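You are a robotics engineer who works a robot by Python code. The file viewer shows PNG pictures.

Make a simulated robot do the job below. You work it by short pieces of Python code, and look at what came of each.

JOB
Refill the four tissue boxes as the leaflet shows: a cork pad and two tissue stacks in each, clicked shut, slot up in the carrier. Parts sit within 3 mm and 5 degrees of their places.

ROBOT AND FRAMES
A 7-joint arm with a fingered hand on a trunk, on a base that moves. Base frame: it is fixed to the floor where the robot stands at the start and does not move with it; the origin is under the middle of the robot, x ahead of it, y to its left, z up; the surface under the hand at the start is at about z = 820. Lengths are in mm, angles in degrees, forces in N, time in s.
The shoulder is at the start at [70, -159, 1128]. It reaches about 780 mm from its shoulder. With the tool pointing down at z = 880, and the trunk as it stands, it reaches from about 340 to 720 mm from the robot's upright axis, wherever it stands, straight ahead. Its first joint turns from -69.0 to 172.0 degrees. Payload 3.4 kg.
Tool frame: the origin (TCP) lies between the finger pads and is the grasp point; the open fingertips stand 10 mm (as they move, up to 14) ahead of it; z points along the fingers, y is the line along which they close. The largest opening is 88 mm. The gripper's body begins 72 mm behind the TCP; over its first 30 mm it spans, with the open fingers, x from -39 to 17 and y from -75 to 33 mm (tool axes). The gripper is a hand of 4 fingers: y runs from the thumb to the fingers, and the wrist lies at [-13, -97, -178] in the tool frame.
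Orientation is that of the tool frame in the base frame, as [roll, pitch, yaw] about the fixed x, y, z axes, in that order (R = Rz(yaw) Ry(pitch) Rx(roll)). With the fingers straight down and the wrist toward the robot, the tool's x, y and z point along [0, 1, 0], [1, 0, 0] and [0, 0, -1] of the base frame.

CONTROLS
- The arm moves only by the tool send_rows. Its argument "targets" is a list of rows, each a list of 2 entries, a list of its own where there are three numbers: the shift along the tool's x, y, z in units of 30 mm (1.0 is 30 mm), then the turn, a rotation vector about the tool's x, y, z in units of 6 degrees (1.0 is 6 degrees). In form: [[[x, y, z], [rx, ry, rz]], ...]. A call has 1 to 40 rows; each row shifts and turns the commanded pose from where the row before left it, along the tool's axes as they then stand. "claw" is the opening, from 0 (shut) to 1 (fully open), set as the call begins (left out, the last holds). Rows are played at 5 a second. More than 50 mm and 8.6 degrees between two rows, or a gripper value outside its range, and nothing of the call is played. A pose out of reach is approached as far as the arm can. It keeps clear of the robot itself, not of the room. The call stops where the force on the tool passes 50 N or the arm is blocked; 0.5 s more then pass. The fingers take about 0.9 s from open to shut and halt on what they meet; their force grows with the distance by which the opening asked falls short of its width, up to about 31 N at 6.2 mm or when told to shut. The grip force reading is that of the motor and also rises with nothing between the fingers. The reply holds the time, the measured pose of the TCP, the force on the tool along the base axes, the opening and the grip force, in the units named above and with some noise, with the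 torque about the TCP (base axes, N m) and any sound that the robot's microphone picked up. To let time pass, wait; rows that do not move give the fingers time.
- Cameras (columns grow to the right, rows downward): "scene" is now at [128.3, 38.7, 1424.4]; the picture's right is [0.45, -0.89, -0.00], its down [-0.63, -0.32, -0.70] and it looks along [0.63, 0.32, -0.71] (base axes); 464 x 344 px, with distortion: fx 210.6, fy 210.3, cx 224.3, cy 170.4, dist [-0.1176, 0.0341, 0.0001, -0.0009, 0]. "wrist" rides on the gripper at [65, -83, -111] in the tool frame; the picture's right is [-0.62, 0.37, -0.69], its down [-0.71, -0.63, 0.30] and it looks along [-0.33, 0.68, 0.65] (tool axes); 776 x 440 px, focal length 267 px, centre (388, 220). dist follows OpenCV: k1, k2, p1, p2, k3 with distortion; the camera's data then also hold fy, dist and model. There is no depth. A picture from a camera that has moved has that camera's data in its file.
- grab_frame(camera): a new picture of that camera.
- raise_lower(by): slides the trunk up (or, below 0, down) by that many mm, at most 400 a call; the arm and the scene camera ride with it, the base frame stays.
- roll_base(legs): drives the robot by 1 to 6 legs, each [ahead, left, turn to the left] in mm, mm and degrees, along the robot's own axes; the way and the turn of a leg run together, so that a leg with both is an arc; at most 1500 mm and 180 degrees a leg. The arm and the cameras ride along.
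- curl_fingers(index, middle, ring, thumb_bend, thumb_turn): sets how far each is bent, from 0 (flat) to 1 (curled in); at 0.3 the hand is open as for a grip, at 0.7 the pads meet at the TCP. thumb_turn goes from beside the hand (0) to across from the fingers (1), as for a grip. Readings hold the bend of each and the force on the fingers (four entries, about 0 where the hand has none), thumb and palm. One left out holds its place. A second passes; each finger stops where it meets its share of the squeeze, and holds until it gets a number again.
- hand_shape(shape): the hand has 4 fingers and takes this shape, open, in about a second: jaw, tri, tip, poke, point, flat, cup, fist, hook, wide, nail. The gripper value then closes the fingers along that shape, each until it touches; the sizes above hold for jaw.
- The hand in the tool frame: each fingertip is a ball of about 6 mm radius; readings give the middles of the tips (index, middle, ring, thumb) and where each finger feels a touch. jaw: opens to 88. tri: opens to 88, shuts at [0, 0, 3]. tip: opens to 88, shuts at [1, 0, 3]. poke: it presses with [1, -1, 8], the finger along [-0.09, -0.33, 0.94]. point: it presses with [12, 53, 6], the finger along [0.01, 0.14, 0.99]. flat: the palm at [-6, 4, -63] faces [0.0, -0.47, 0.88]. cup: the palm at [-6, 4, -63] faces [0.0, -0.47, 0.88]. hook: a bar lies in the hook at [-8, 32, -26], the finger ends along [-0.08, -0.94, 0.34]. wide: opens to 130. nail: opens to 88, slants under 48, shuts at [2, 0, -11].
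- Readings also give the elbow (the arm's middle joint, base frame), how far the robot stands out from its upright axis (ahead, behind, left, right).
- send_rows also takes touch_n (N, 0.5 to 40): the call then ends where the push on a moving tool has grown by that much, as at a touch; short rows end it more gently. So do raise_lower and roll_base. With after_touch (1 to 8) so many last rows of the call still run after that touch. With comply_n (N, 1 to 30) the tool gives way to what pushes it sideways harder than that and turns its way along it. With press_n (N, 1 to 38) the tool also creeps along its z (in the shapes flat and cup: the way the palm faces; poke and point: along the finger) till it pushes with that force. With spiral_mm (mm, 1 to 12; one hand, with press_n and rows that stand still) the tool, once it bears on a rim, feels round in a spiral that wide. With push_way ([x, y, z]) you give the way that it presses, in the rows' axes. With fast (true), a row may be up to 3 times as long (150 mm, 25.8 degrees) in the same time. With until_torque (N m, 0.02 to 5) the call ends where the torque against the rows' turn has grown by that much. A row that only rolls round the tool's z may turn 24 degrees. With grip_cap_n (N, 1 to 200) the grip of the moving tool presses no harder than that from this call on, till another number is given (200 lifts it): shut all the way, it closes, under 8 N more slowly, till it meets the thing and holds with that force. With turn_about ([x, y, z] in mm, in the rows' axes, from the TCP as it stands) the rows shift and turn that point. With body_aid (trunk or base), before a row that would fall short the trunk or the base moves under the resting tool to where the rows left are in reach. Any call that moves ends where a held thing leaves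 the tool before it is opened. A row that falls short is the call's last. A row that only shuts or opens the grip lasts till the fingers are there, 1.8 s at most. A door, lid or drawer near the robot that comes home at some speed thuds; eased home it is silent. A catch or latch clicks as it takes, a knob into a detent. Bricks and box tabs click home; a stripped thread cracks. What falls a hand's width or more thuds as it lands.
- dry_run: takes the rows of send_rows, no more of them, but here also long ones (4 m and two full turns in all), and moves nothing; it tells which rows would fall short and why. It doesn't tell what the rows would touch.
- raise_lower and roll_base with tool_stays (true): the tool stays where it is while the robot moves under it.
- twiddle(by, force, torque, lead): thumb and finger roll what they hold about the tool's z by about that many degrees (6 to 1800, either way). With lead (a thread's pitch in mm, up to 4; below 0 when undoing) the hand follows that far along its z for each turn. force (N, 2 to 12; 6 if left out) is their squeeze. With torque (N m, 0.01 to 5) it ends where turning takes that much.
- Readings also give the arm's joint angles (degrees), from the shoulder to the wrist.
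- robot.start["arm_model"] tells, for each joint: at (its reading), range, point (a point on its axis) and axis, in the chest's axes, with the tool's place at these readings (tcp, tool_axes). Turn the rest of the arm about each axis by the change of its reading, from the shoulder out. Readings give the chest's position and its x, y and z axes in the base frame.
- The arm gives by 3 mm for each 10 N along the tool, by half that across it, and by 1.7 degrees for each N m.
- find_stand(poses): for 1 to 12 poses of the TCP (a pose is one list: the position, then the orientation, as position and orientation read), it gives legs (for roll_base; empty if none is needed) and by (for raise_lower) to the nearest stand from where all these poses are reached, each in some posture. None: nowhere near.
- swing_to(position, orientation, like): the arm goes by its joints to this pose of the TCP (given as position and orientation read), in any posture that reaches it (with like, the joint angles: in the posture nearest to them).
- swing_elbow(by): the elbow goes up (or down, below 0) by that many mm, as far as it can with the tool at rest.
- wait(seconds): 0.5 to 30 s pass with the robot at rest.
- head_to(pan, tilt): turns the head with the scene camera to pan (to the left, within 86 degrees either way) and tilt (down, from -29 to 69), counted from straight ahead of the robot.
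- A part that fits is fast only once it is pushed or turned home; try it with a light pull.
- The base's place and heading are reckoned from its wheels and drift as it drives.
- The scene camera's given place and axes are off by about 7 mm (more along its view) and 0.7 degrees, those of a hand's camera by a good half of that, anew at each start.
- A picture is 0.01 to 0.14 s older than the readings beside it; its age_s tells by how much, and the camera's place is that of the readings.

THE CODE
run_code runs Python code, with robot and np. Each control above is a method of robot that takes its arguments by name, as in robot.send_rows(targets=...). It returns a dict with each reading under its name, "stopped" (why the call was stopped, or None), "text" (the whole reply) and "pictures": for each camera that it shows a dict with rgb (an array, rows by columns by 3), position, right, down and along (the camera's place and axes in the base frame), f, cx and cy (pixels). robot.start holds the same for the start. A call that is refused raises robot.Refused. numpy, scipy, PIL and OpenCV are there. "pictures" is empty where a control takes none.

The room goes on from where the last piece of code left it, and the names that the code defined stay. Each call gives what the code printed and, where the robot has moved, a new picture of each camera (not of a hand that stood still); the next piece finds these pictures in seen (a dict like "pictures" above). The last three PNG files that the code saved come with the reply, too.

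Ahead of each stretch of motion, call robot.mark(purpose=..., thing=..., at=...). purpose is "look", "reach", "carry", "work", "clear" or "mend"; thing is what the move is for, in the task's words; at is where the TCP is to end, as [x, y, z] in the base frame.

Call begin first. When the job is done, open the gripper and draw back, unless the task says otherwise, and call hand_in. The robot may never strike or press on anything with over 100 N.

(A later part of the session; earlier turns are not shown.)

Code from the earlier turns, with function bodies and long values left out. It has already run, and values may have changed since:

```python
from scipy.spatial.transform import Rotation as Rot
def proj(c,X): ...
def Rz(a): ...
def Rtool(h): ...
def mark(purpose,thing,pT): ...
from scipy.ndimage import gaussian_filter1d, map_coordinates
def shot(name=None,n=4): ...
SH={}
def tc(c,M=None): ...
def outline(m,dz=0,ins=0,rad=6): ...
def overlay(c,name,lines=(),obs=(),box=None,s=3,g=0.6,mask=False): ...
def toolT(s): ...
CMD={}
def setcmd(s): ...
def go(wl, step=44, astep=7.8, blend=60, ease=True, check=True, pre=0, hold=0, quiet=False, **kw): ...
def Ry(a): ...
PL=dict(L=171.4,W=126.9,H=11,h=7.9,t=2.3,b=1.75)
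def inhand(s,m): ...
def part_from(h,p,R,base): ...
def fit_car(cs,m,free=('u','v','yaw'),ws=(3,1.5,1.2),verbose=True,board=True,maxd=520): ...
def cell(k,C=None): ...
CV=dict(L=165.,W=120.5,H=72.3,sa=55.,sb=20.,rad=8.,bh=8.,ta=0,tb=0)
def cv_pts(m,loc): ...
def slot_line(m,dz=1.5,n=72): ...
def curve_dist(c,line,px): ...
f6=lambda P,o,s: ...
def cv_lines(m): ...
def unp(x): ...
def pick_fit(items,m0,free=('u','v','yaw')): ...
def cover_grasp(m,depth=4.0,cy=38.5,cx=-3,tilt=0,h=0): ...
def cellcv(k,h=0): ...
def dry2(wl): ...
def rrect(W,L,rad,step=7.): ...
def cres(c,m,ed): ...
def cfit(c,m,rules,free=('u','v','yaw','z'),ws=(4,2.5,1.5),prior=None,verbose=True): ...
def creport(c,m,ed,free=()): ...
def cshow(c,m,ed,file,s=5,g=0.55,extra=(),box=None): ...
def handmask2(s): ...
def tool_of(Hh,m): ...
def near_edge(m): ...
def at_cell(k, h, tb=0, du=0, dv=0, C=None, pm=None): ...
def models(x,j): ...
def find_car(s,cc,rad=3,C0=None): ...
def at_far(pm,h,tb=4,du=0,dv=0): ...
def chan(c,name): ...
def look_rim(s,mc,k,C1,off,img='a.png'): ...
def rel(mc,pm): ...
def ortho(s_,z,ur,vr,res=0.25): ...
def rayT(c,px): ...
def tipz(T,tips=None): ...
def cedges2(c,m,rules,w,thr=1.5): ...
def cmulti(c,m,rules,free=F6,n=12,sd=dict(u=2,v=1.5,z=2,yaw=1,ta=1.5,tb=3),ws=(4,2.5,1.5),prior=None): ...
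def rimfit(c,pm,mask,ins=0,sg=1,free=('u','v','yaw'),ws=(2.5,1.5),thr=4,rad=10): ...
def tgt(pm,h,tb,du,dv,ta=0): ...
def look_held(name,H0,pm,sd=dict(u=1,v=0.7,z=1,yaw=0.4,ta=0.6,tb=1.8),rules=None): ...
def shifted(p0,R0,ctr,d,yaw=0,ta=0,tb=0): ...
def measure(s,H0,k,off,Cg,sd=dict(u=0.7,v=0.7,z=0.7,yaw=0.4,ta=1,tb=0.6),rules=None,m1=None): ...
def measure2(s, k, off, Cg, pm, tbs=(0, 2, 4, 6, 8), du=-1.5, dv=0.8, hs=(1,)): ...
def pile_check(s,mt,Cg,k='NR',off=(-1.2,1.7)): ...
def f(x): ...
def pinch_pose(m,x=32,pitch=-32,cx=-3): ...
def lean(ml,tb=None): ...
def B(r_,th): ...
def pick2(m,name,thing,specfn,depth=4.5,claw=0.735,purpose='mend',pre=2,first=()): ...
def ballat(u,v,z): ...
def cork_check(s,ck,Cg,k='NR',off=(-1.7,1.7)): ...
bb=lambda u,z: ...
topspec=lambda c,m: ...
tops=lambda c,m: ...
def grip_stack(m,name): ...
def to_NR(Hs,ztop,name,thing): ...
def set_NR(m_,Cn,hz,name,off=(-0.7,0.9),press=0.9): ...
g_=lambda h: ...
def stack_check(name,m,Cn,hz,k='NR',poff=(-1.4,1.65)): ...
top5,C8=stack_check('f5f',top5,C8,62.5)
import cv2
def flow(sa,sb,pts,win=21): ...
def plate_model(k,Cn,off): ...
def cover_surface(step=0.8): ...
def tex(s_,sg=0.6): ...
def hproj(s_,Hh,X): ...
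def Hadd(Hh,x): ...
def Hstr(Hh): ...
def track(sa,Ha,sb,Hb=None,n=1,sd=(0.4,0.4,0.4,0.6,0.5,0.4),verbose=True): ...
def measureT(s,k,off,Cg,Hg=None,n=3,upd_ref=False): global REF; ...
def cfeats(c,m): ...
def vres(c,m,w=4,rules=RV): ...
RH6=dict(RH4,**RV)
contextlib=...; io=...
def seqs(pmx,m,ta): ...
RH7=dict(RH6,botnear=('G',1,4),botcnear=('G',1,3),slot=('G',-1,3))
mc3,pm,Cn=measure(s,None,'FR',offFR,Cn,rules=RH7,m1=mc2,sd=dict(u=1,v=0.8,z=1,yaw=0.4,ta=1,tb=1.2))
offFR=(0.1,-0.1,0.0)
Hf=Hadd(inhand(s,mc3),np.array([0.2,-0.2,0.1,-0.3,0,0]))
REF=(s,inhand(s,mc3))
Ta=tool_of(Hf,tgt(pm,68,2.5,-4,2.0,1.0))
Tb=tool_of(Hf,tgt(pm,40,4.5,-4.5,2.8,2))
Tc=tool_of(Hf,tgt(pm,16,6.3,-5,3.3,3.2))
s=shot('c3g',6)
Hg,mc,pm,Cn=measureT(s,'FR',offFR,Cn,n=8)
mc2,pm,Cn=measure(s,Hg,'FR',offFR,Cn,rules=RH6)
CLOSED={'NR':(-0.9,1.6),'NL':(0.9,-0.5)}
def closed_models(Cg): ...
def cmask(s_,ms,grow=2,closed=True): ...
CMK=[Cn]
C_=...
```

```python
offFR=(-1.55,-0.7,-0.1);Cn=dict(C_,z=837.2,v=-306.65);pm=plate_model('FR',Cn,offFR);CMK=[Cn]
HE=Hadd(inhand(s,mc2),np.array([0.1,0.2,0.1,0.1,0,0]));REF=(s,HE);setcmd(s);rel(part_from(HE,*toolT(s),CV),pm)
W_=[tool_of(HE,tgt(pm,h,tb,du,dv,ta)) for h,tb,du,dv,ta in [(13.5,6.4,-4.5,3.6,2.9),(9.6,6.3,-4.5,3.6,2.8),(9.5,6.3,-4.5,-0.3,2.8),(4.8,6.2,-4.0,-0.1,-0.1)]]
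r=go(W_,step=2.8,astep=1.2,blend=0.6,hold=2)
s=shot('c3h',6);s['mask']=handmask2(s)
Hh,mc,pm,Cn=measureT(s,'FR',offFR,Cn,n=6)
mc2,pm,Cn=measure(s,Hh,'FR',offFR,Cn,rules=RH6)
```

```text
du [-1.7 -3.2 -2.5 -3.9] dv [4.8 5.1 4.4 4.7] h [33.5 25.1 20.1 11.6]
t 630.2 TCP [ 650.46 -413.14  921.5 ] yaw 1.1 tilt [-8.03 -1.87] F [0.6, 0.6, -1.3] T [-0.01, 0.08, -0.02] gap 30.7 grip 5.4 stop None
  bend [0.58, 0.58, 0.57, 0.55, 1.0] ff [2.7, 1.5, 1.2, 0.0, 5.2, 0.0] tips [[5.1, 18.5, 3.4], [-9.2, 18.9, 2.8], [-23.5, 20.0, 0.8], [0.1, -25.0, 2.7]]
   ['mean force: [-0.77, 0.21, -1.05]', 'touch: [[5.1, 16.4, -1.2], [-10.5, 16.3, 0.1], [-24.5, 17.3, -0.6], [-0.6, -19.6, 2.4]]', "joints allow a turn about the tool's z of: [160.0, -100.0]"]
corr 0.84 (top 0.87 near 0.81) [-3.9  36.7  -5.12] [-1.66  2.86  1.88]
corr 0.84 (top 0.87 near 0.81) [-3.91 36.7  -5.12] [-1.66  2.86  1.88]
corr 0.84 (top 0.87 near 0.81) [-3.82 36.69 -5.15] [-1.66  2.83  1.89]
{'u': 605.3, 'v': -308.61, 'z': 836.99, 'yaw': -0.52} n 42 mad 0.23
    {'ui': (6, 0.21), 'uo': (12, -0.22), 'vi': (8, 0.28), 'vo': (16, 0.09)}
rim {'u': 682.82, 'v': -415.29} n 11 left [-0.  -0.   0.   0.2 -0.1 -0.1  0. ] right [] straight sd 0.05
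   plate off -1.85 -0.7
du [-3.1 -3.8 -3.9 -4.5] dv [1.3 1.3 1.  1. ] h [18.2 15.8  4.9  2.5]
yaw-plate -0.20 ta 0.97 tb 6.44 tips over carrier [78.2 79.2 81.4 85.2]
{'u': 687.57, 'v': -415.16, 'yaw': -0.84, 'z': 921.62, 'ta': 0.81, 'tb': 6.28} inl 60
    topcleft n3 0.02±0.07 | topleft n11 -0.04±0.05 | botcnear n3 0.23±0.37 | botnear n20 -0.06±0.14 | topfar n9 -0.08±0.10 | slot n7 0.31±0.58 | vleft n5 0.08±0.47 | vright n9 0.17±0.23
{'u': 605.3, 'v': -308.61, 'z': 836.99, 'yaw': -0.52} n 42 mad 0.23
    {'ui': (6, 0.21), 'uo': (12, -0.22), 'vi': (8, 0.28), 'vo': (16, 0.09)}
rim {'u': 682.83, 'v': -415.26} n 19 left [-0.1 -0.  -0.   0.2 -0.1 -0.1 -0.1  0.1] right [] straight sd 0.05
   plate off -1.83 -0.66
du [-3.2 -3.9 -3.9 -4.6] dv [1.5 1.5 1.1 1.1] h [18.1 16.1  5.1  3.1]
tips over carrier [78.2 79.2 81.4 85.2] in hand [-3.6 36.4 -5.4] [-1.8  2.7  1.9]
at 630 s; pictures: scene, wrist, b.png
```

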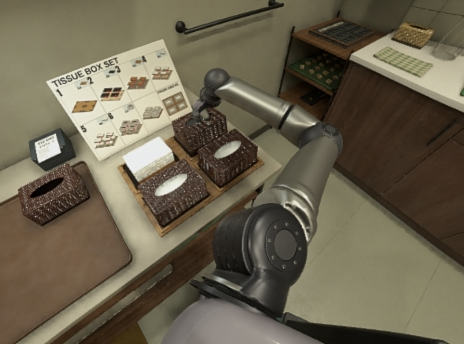

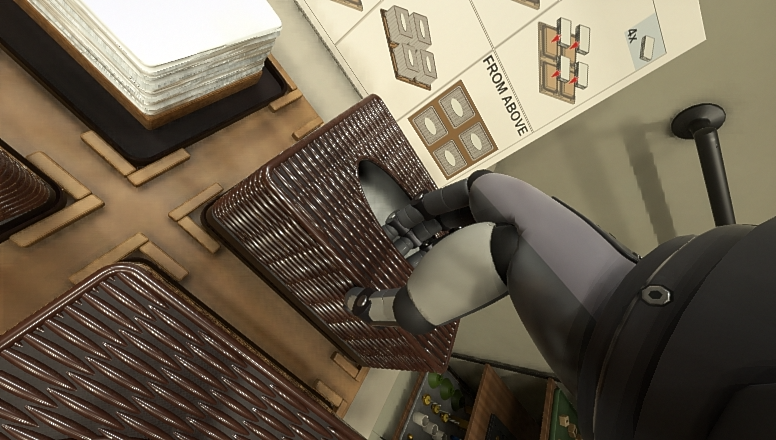

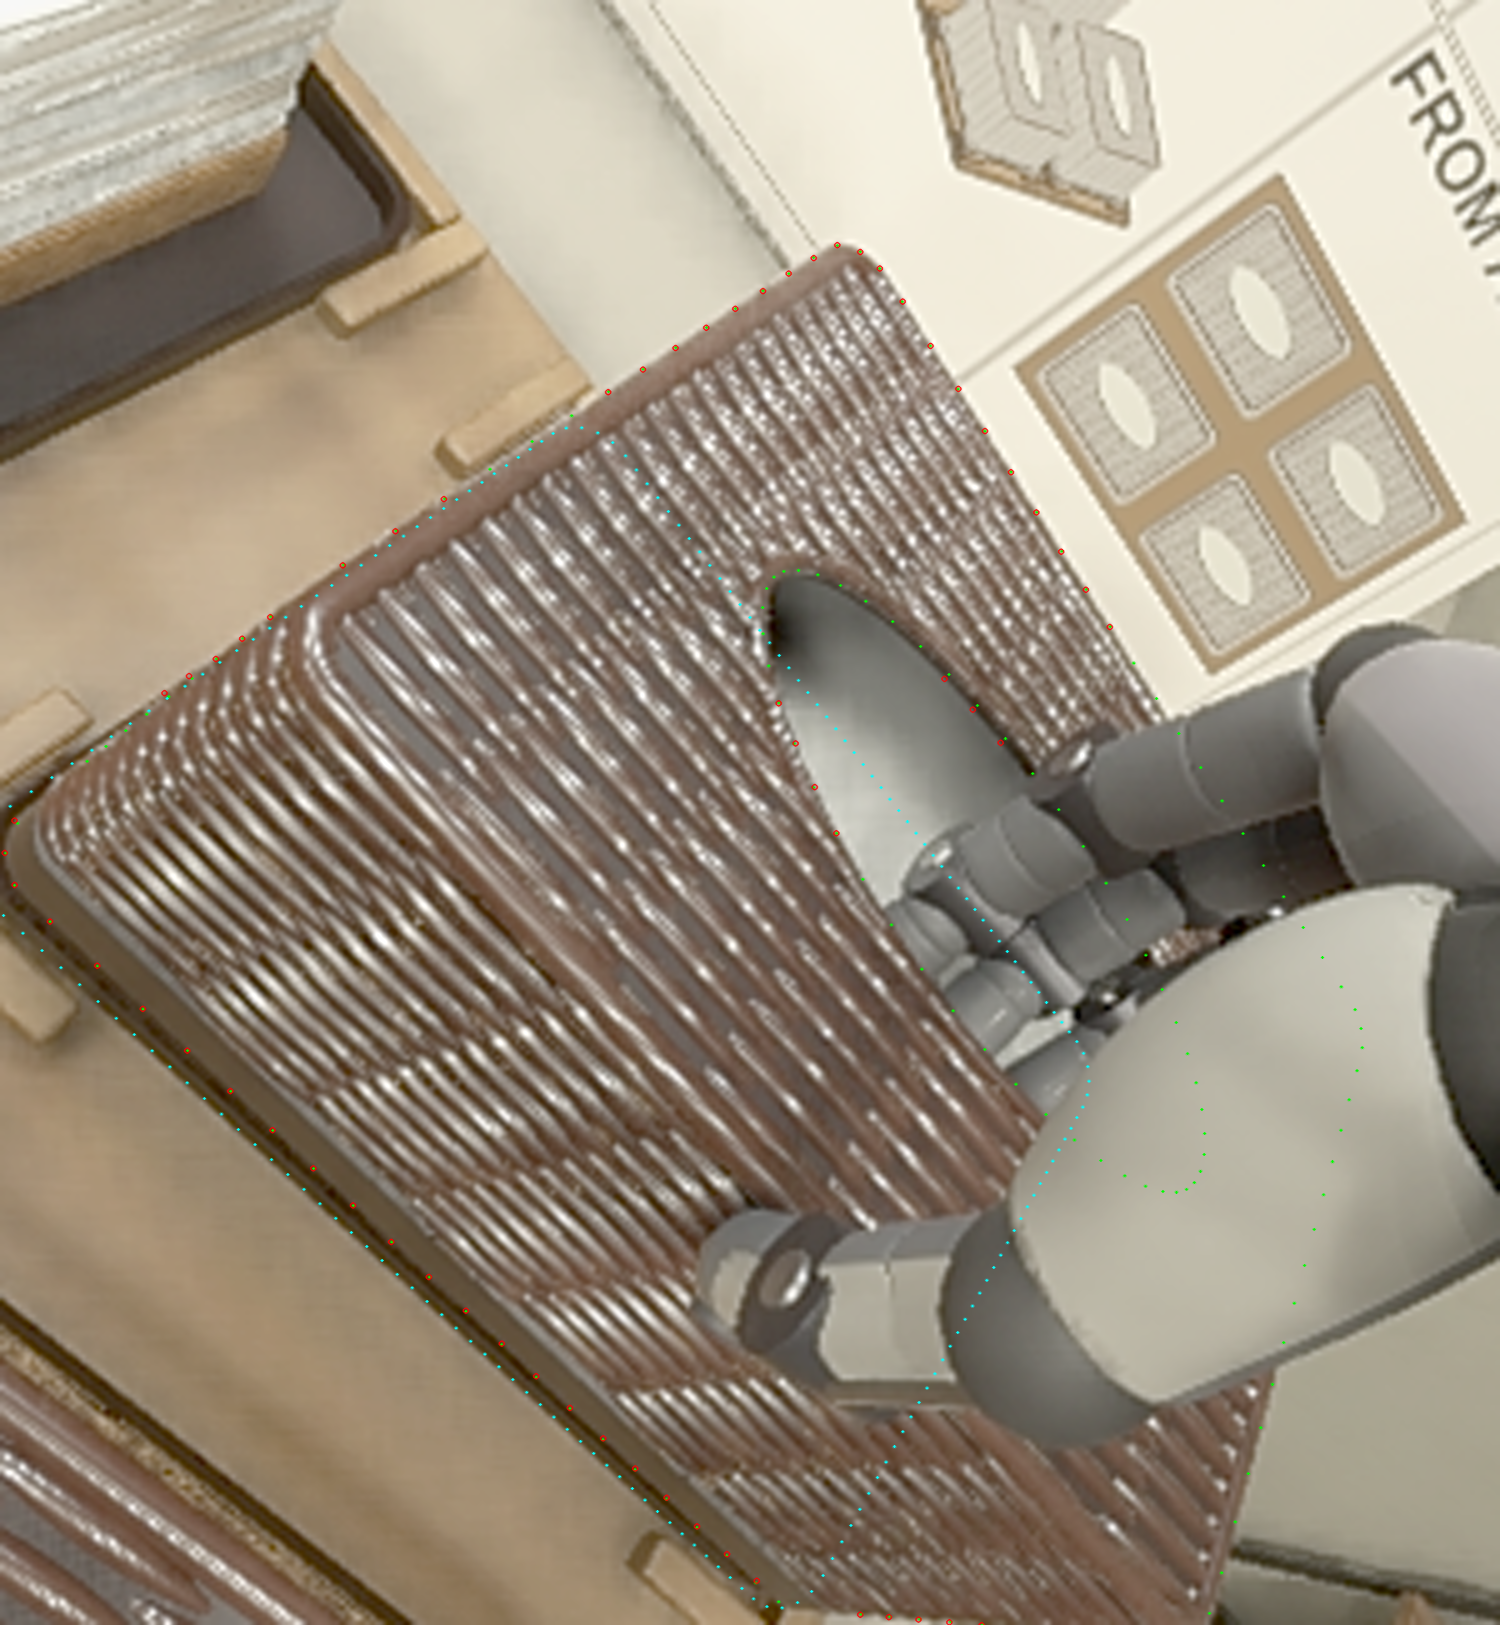

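```python
HE=inhand(s,mc2);REF=(s,HE);setcmd(s)
W_=[tool_of(HE,tgt(pm,h,tb,du,dv,ta)) for h,tb,du,dv,ta in [(4.8,5.9,0.3,1.2,0.2),(5.2,2.0,0.2,1.3,0.1)]]
r=go(W_,step=2.4,astep=1.2,blend=0.6,hold=2)
s=shot('c3i',6);s['mask']=handmask2(s)
Hh,mc,pm,Cn=measureT(s,'FR',offFR,Cn,n=6)
mc2,pm,Cn=measure(s,Hh,'FR',offFR,Cn,rules=RH6)
```

```text
t 632.0 TCP [ 649.32 -412.41  915.7 ] yaw 1.4 tilt [-3.71 -3.1 ] F [0.7, 0.7, -0.9] T [-0.01, 0.03, 0.02] gap 30.7 grip 5.6 stop None
  bend [0.58, 0.58, 0.57, 0.55, 1.0] ff [2.8, 1.5, 1.1, 0.0, 5.2, 0.0] tips [[5.1, 18.5, 3.4], [-9.2, 18.9, 2.8], [-23.5, 20.0, 0.8], [0.1, -25.0, 2.7]]
   ['mean force: [0.18, 0.21, -1.51]', 'touch: [[5.1, 16.9, -0.6], [-10.6, 16.9, 0.2], [-24.1, 17.0, 0.7], [-0.9, -19.9, 2.2]]', "joints allow a turn about the tool's z of: [180.0, -120.0]"]
corr 0.86 (top 0.84 near 0.87) [-4.2  36.5  -5.26] [-1.9   3.05  1.87]
corr 0.86 (top 0.84 near 0.87) [-4.19 36.5  -5.27] [-1.9   3.05  1.87]
corr 0.86 (top 0.84 near 0.87) [-4.19 36.5  -5.27] [-1.9   3.05  1.87]
{'u': 603.59, 'v': -308.21, 'z': 836.9, 'yaw': -0.44} n 43 mad 0.22
    {'ui': (8, 0.08), 'uo': (12, -0.21), 'vi': (7, 0.25), 'vo': (16, 0.11)}
rim {'u': 680.62, 'v': -414.56} n 30 left [ 0.1 -0.  -0.   0.1 -0.  -0.1 -0.3 -0.2] right [-0.2] straight sd 0.31
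   plate off -2.48 -0.46
du [0.8 1.2 0.8 1.1] dv [0.6 0.6 0.9 0.9] h [9.5 9.3 5.4 5.2]
yaw-plate 0.14 ta 0.09 tb 1.98 tips over carrier [74.  75.2 77.9 77.9]
{'u': 685.19, 'v': -413.69, 'yaw': -0.49, 'z': 918.9, 'ta': -0.16, 'tb': 2.14} inl 53
    topcleft n3 -0.01±0.15 | topleft n12 0.04±0.25 | botcnear n3 0.36±0.28 | botnear n20 -0.07±0.07 | topcright n1 0.07±0.00 | topright n1 0.05±0.00 | topfar n9 -0.60±0.31 | slot n10 0.37±0.49 | vleft n1 1.02±0.00 | vright n8 0.15±0.31
{'u': 603.59, 'v': -308.21, 'z': 836.9, 'yaw': -0.44} n 43 mad 0.22
    {'ui': (8, 0.08), 'uo': (12, -0.21), 'vi': (7, 0.25), 'vo': (16, 0.11)}
rim {'u': 680.61, 'v': -414.57} n 31 left [ 0.1 -0.   0.   0.1  0.  -0.  -0.3 -0.2] right [-0.2  1.2] straight sd 0.32
   plate off -2.48 -0.48
du [0.8 0.9 0.7 0.8] dv [0.9 0.9 1.  1. ] h [ 9.6 10.   5.1  5.5]
tips over carrier [74.  75.2 77.9 77.9] in hand [-3.7 36.5 -5.5] [-1.7  2.8  2. ]
at 632 s; pictures: scene, wrist, b.png
```

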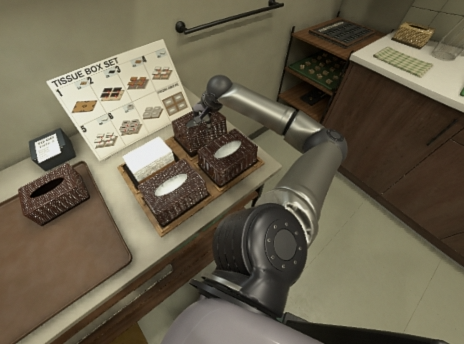

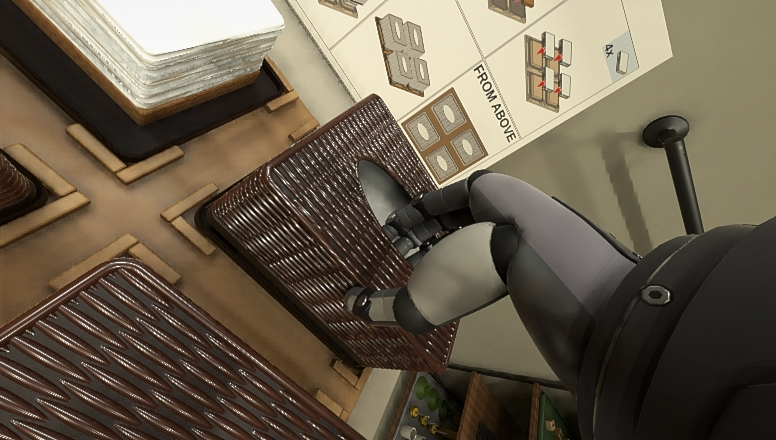

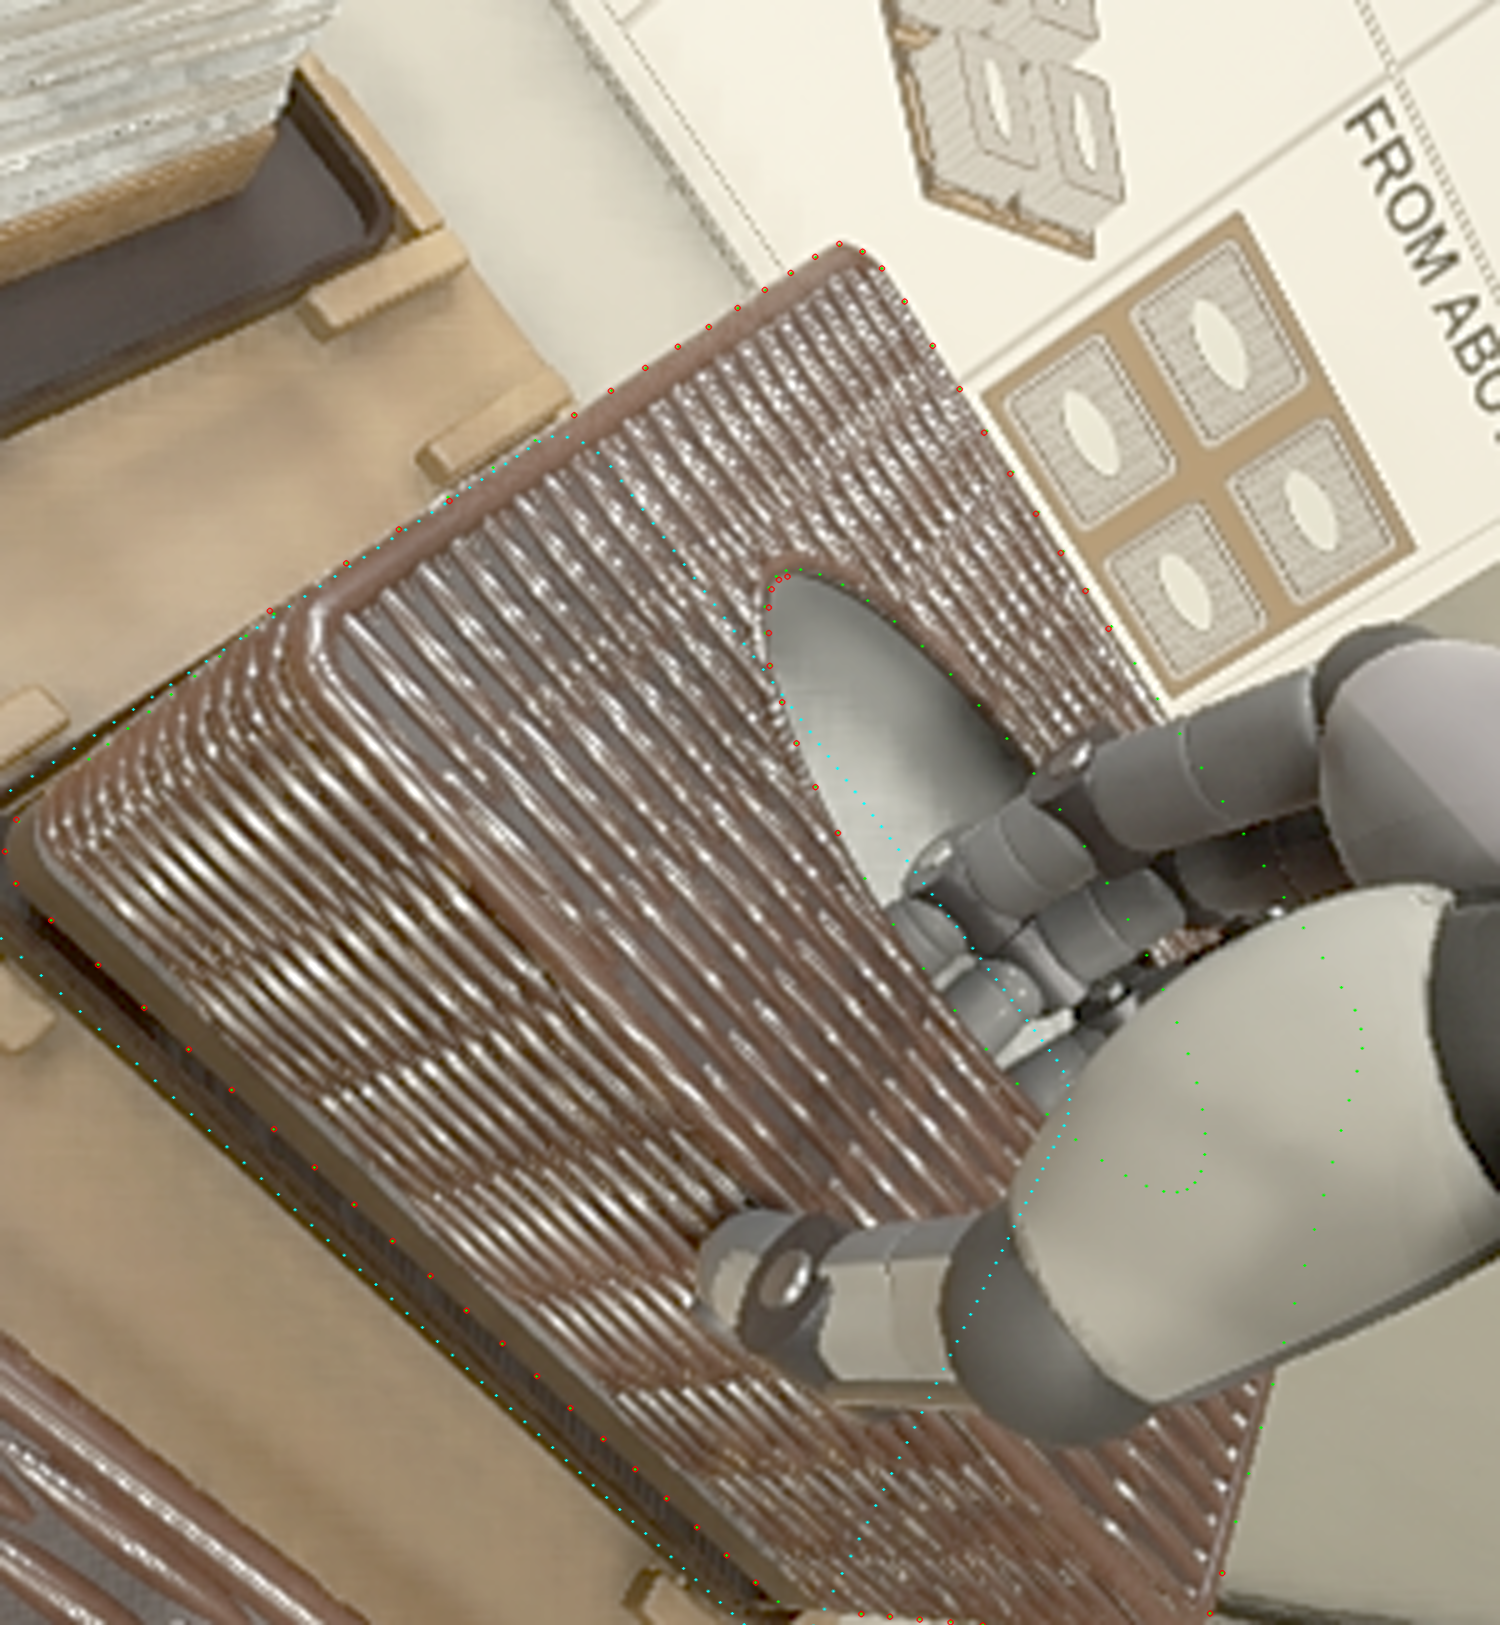

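```python
sb=shot('c3i2',16);sb['mask']=s['mask']
from PIL import Image
def zz(s_,box,sc,g=0.45):
    a=s_['rgb'][box[1]:box[3],box[0]:box[2]].astype(float)/255
    return np.array(Image.fromarray((np.clip(a**g*1.25,0,1)*255).astype(np.uint8)).resize(((box[2]-box[0])*sc,(box[3]-box[1])*sc),Image.BICUBIC))
Image.fromarray(np.vstack([np.hstack([zz(SH['c3h'],(160,170,270,280),7),zz(sb,(160,170,270,280),7)]),np.hstack([zz(SH['c3h'],(290,300,400,410),7),zz(sb,(290,300,400,410),7)])])).save('a.png')
Image.fromarray(np.vstack([np.hstack([zz(SH['c2h'],(160,180,270,290),7),zz(SH['c2i'],(160,180,270,290),7)]),np.hstack([zz(SH['c2h'],(290,310,400,420),7),zz(SH['c2i'],(290,310,400,420),7)])])).save('b.png')
print(PL,tc(s)['position'],tc(SH['c3h'])['position'],tc(SH['c2i'])['position'])
```

```text
{'L': 171.4, 'W': 126.9, 'H': 11, 'h': 7.9, 't': 2.3, 'b': 1.75, 'Hv': 9.2} [ 568.07 -343.42 1029.5 ] [ 579.58 -346.4  1041.95] [ 395.3  -348.33 1026.41]
at 632 s; pictures: a.png, b.png
```

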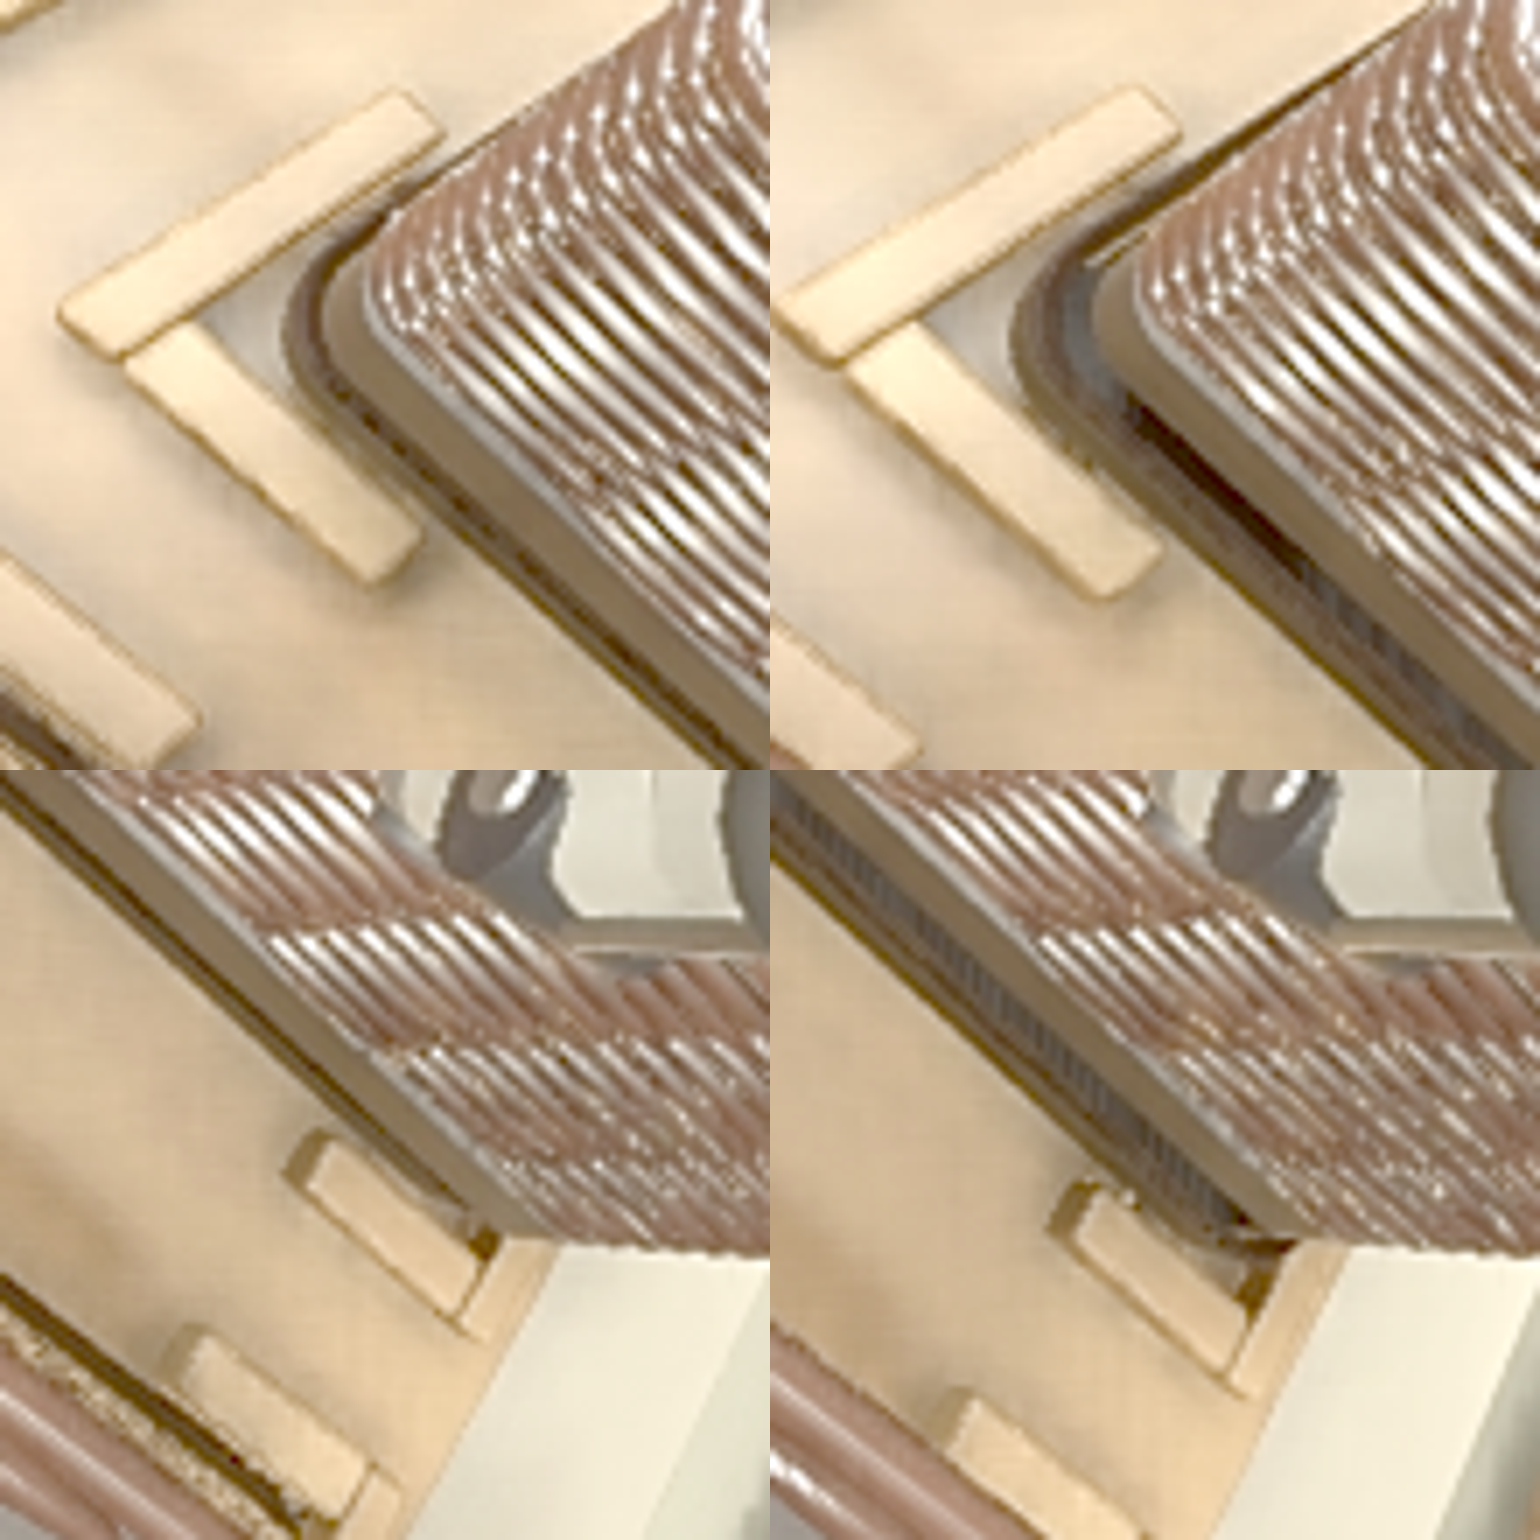

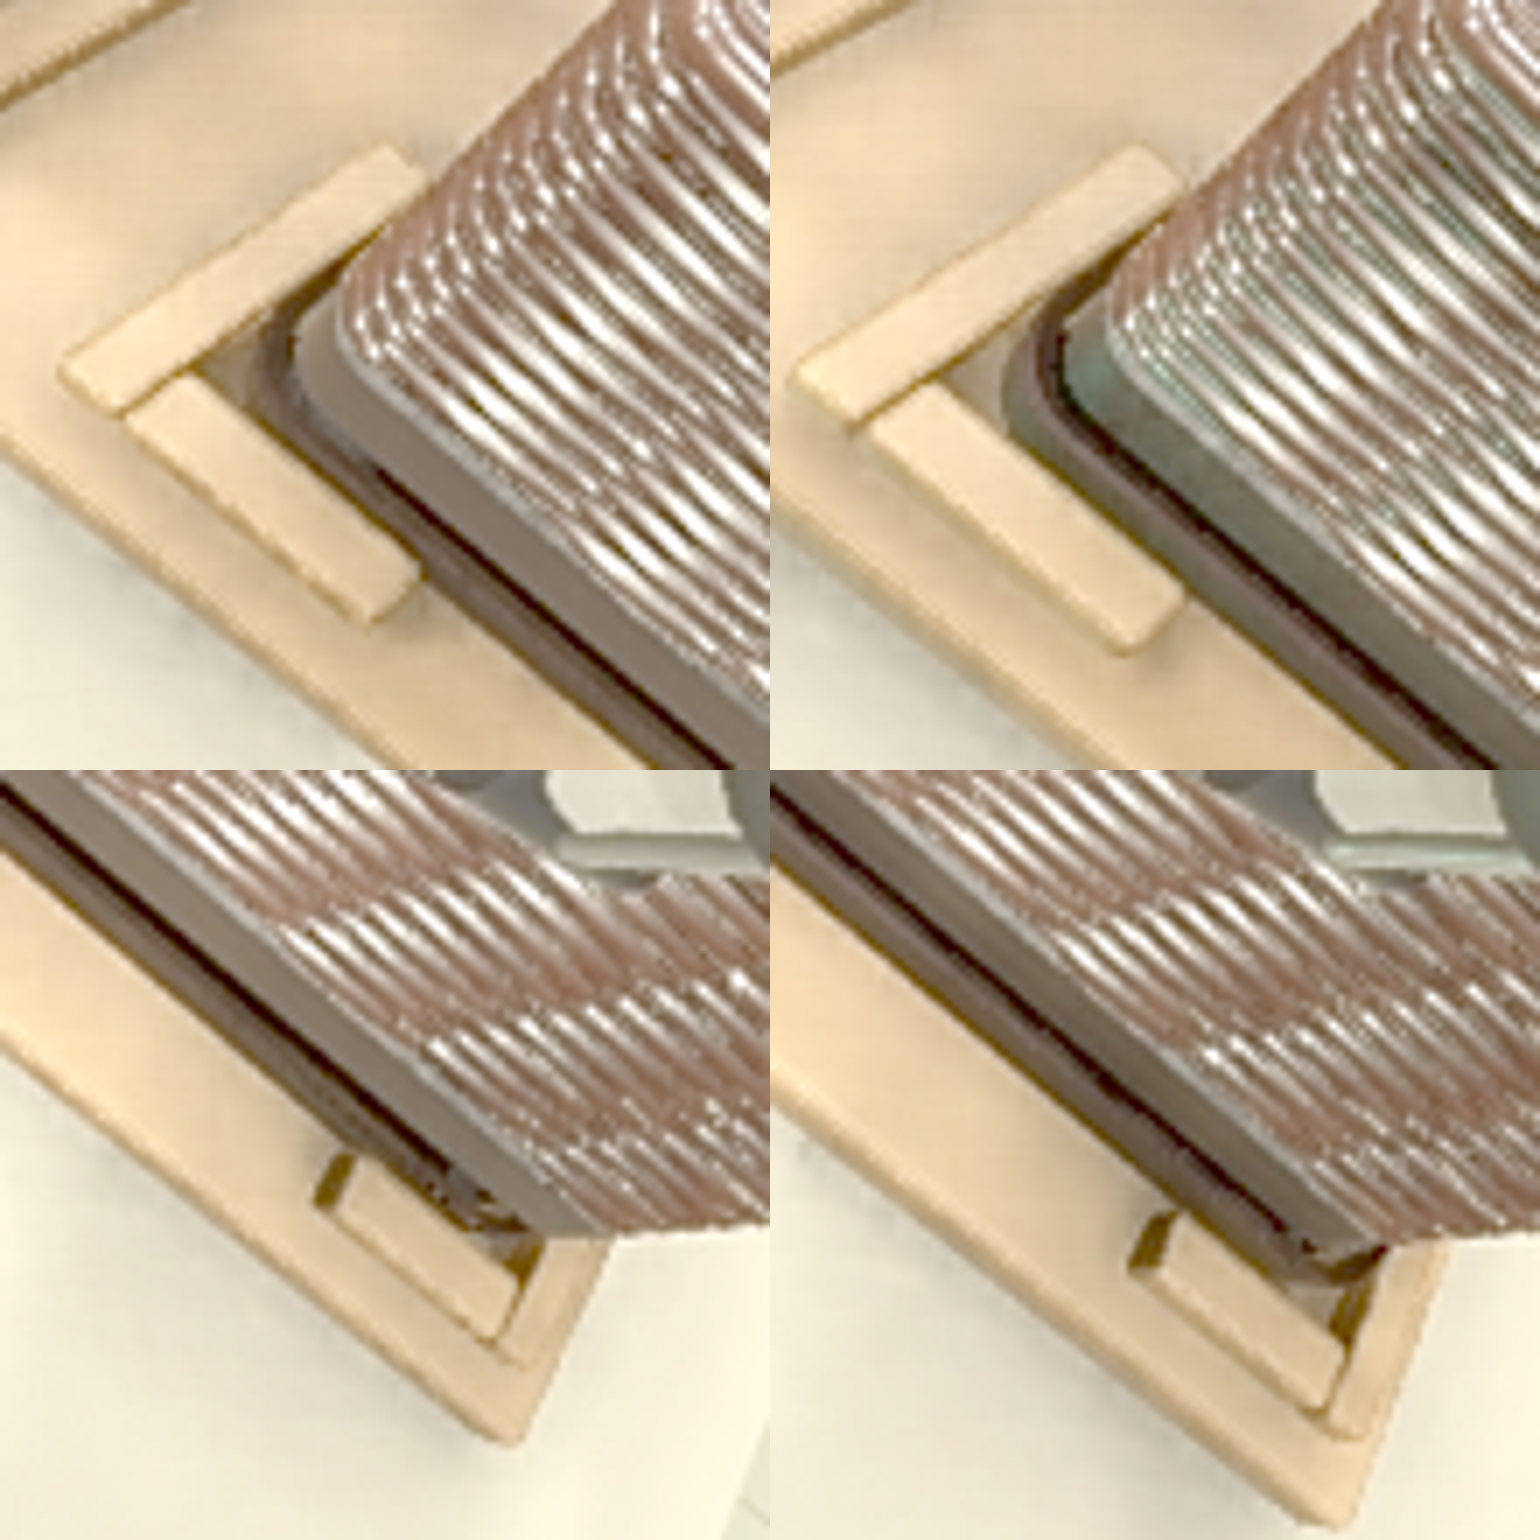

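```python
def strip(s_,k,Cg,closed=True,Hk=None):
    c_=tc(s_);cc=cmask(s_,[part_from(Hk,*toolT(s_),CV)],1,closed=closed)
    with contextlib.redirect_stdout(io.StringIO()): C_=fit_car(cc,Cg,free=('u','v','z','yaw'),ws=(3,2,1.2,1.0),board=False)[0]
    u,v,y=cell(k,C_);us=np.arange(-72,-48,0.1);vs=np.arange(0,55,0.5)
    U,V=np.meshgrid(us,vs);X=np.c_[U.ravel(),V.ravel(),np.zeros(U.size)]@Rz(y).T+[u,v,C_['z']+6]
    q=proj(c_,X);im=np.stack([map_coordinates(s_['rgb'][...,i].astype(float),[q[:,1],q[:,0]],order=3) for i in range(3)],1).reshape(len(vs),len(us),3)
    cam=(c_['position']-[u,v,C_['z']+6])@Rz(y);mm=part_from(Hk,*toolT(s_),CV);ne=(near_edge(mm)[0]*0.7+near_edge(mm)[1]*0.3-[u,v,C_['z']+6])@Rz(y)
    print('view slope %.2f'%((-63-cam[0])/cam[2]),'fit near edge u %.1f, over rim %.1f'%(ne[0],ne[2]))
    return (np.clip((im.clip(0,255)/255)**0.45*1.4,0,1)*255).astype(np.uint8)
rows=[strip(SH['c3g'],'FR',Cn,True,HE),strip(SH['c3h'],'FR',Cn,True,HE),strip(sb,'FR',Cn,True,HE)]
HN=(np.array([-2.8,37.45,0.4]),Rot.from_rotvec([3.2,-2.2,2.0],degrees=True).as_matrix()@Rtool(0).T)
rows+=[strip(SH['c2h'],'NR',C8,False,HN),strip(SH['c2i'],'NR',C8,False,HN)]
im=np.vstack([np.vstack([r_,np.zeros((4,240,3),np.uint8)]) for r_ in rows]);im=cv2.resize(im,(1200,im.shape[0]*2),interpolation=cv2.INTER_CUBIC)
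for uu in range(-72,-48,1): cv2.line(im,((uu+72)*50,0),((uu+72)*50,8),(0,255,0),1);cv2.putText(im,str(uu),((uu+72)*50+2,20),0,0.4,(0,255,0))
for uu in (-63.45,-61.15): cv2.line(im,(int((uu+72)*50),0),(int((uu+72)*50),im.shape[0]),(255,0,0),1)
Image.fromarray(im).save('a.png')
```

```text
view slope 0.19 fit near edge u -63.4, over rim 23.9
view slope 0.21 fit near edge u -64.2, over rim 9.6
view slope 0.28 fit near edge u -60.1, over rim 1.6
view slope 0.26 fit near edge u -65.4, over rim 10.7
view slope 0.36 fit near edge u -60.7, over rim -3.0
at 632 s; pictures: a.png
```

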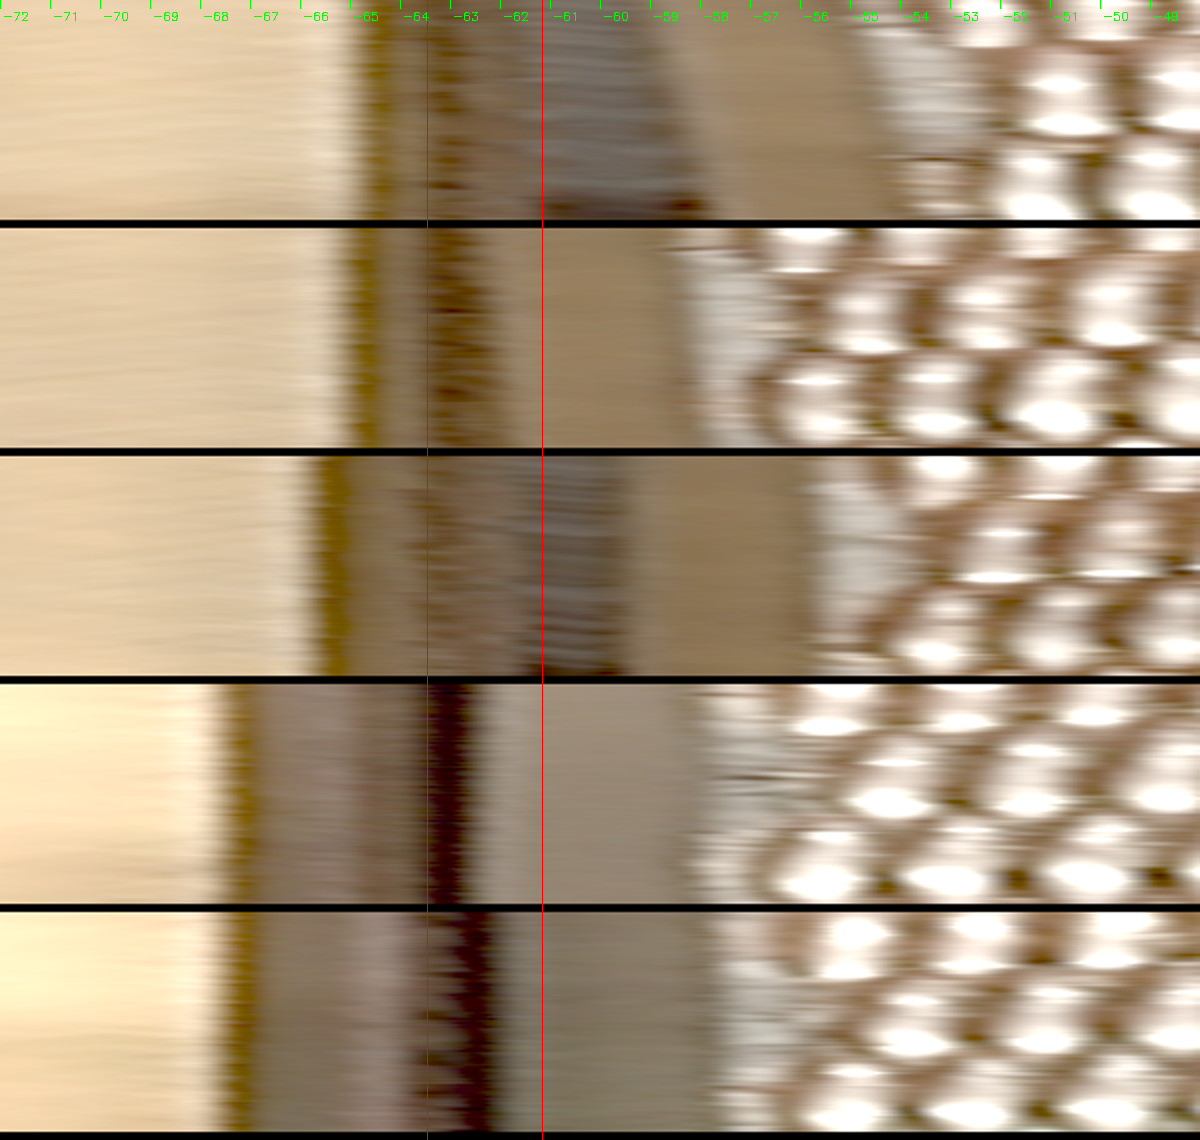

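```python
offFR=(-0.2,-0.5,-0.1)
setcmd(s);p0,R0=CMD['p'].copy(),CMD['R'].copy()
mark('clear','box cover',p0+[4,0,17])
r=go([(p0+[1,0,6],R0),(p0+[4,0,17],Rtool(-0.6))],step=8,blend=3,pre=4,claw=0.41)
s=shot('c3j',6);s['mask']=handmask2(s);pm=plate_model('FR',Cn,offFR)
mc2,pm,Cn=measure(s,None,'FR',offFR,Cn,rules=RH6,m1=tgt(pm,1.5,0,-0.5,1.0))
```

```text
t 634.9 TCP [ 653.  -412.6  933.5] yaw -0.5 tilt [-0.4  0.1] F [0.0, 0.0, 0.4] T [-0.01, 0.02, 0.01] gap 53.9 grip 0.1 stop None
  bend [0.45, 0.45, 0.46, 0.46, 1.0] ff [0.1, 0.1, 0.0, 0.0, 0.1, 0.0] tips [[4.6, 32.3, 3.8], [-8.8, 32.3, 4.0], [-23.3, 32.7, -0.2], [0.8, -33.5, 1.6]]
   ["joints allow a turn about the tool's z of: [180.0, -130.0]"]
{'u': 683.51, 'v': -412.5, 'yaw': -0.16, 'z': 913.51, 'ta': 0.1, 'tb': 2.63} inl 64
    topcleft n3 0.07±0.26 | topleft n12 -0.04±0.19 | botcnear n3 0.21±0.22 | botnear n19 -0.01±0.14 | topfar n10 0.02±0.03 | slot n12 -0.02±0.19 | vleft n3 0.02±0.54 | vright n9 0.28±0.58
{'u': 604.68, 'v': -307.49, 'z': 836.88, 'yaw': -0.49} n 38 mad 0.23
    {'ui': (5, 0.22), 'uo': (12, -0.2), 'vi': (6, 0.29), 'vo': (15, 0.09)}
rim {'u': 683.6, 'v': -413.7} n 4 left [ 0.1 -0.1 -0.1] right [] straight sd 0.00
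   plate off -0.5 -0.26
du [-4.4 -3.3 -4.5 -3.4] dv [1.1 1.1 2.  2. ] h [ 5.1  4.8 -0.4 -0.7]
tips over carrier [92.  91.7 95.9 94.5] in hand [-1.6 31.2 19.1] [ 2.3 -0.1 -0.3]
at 635 s; pictures: scene, wrist, b.png
```

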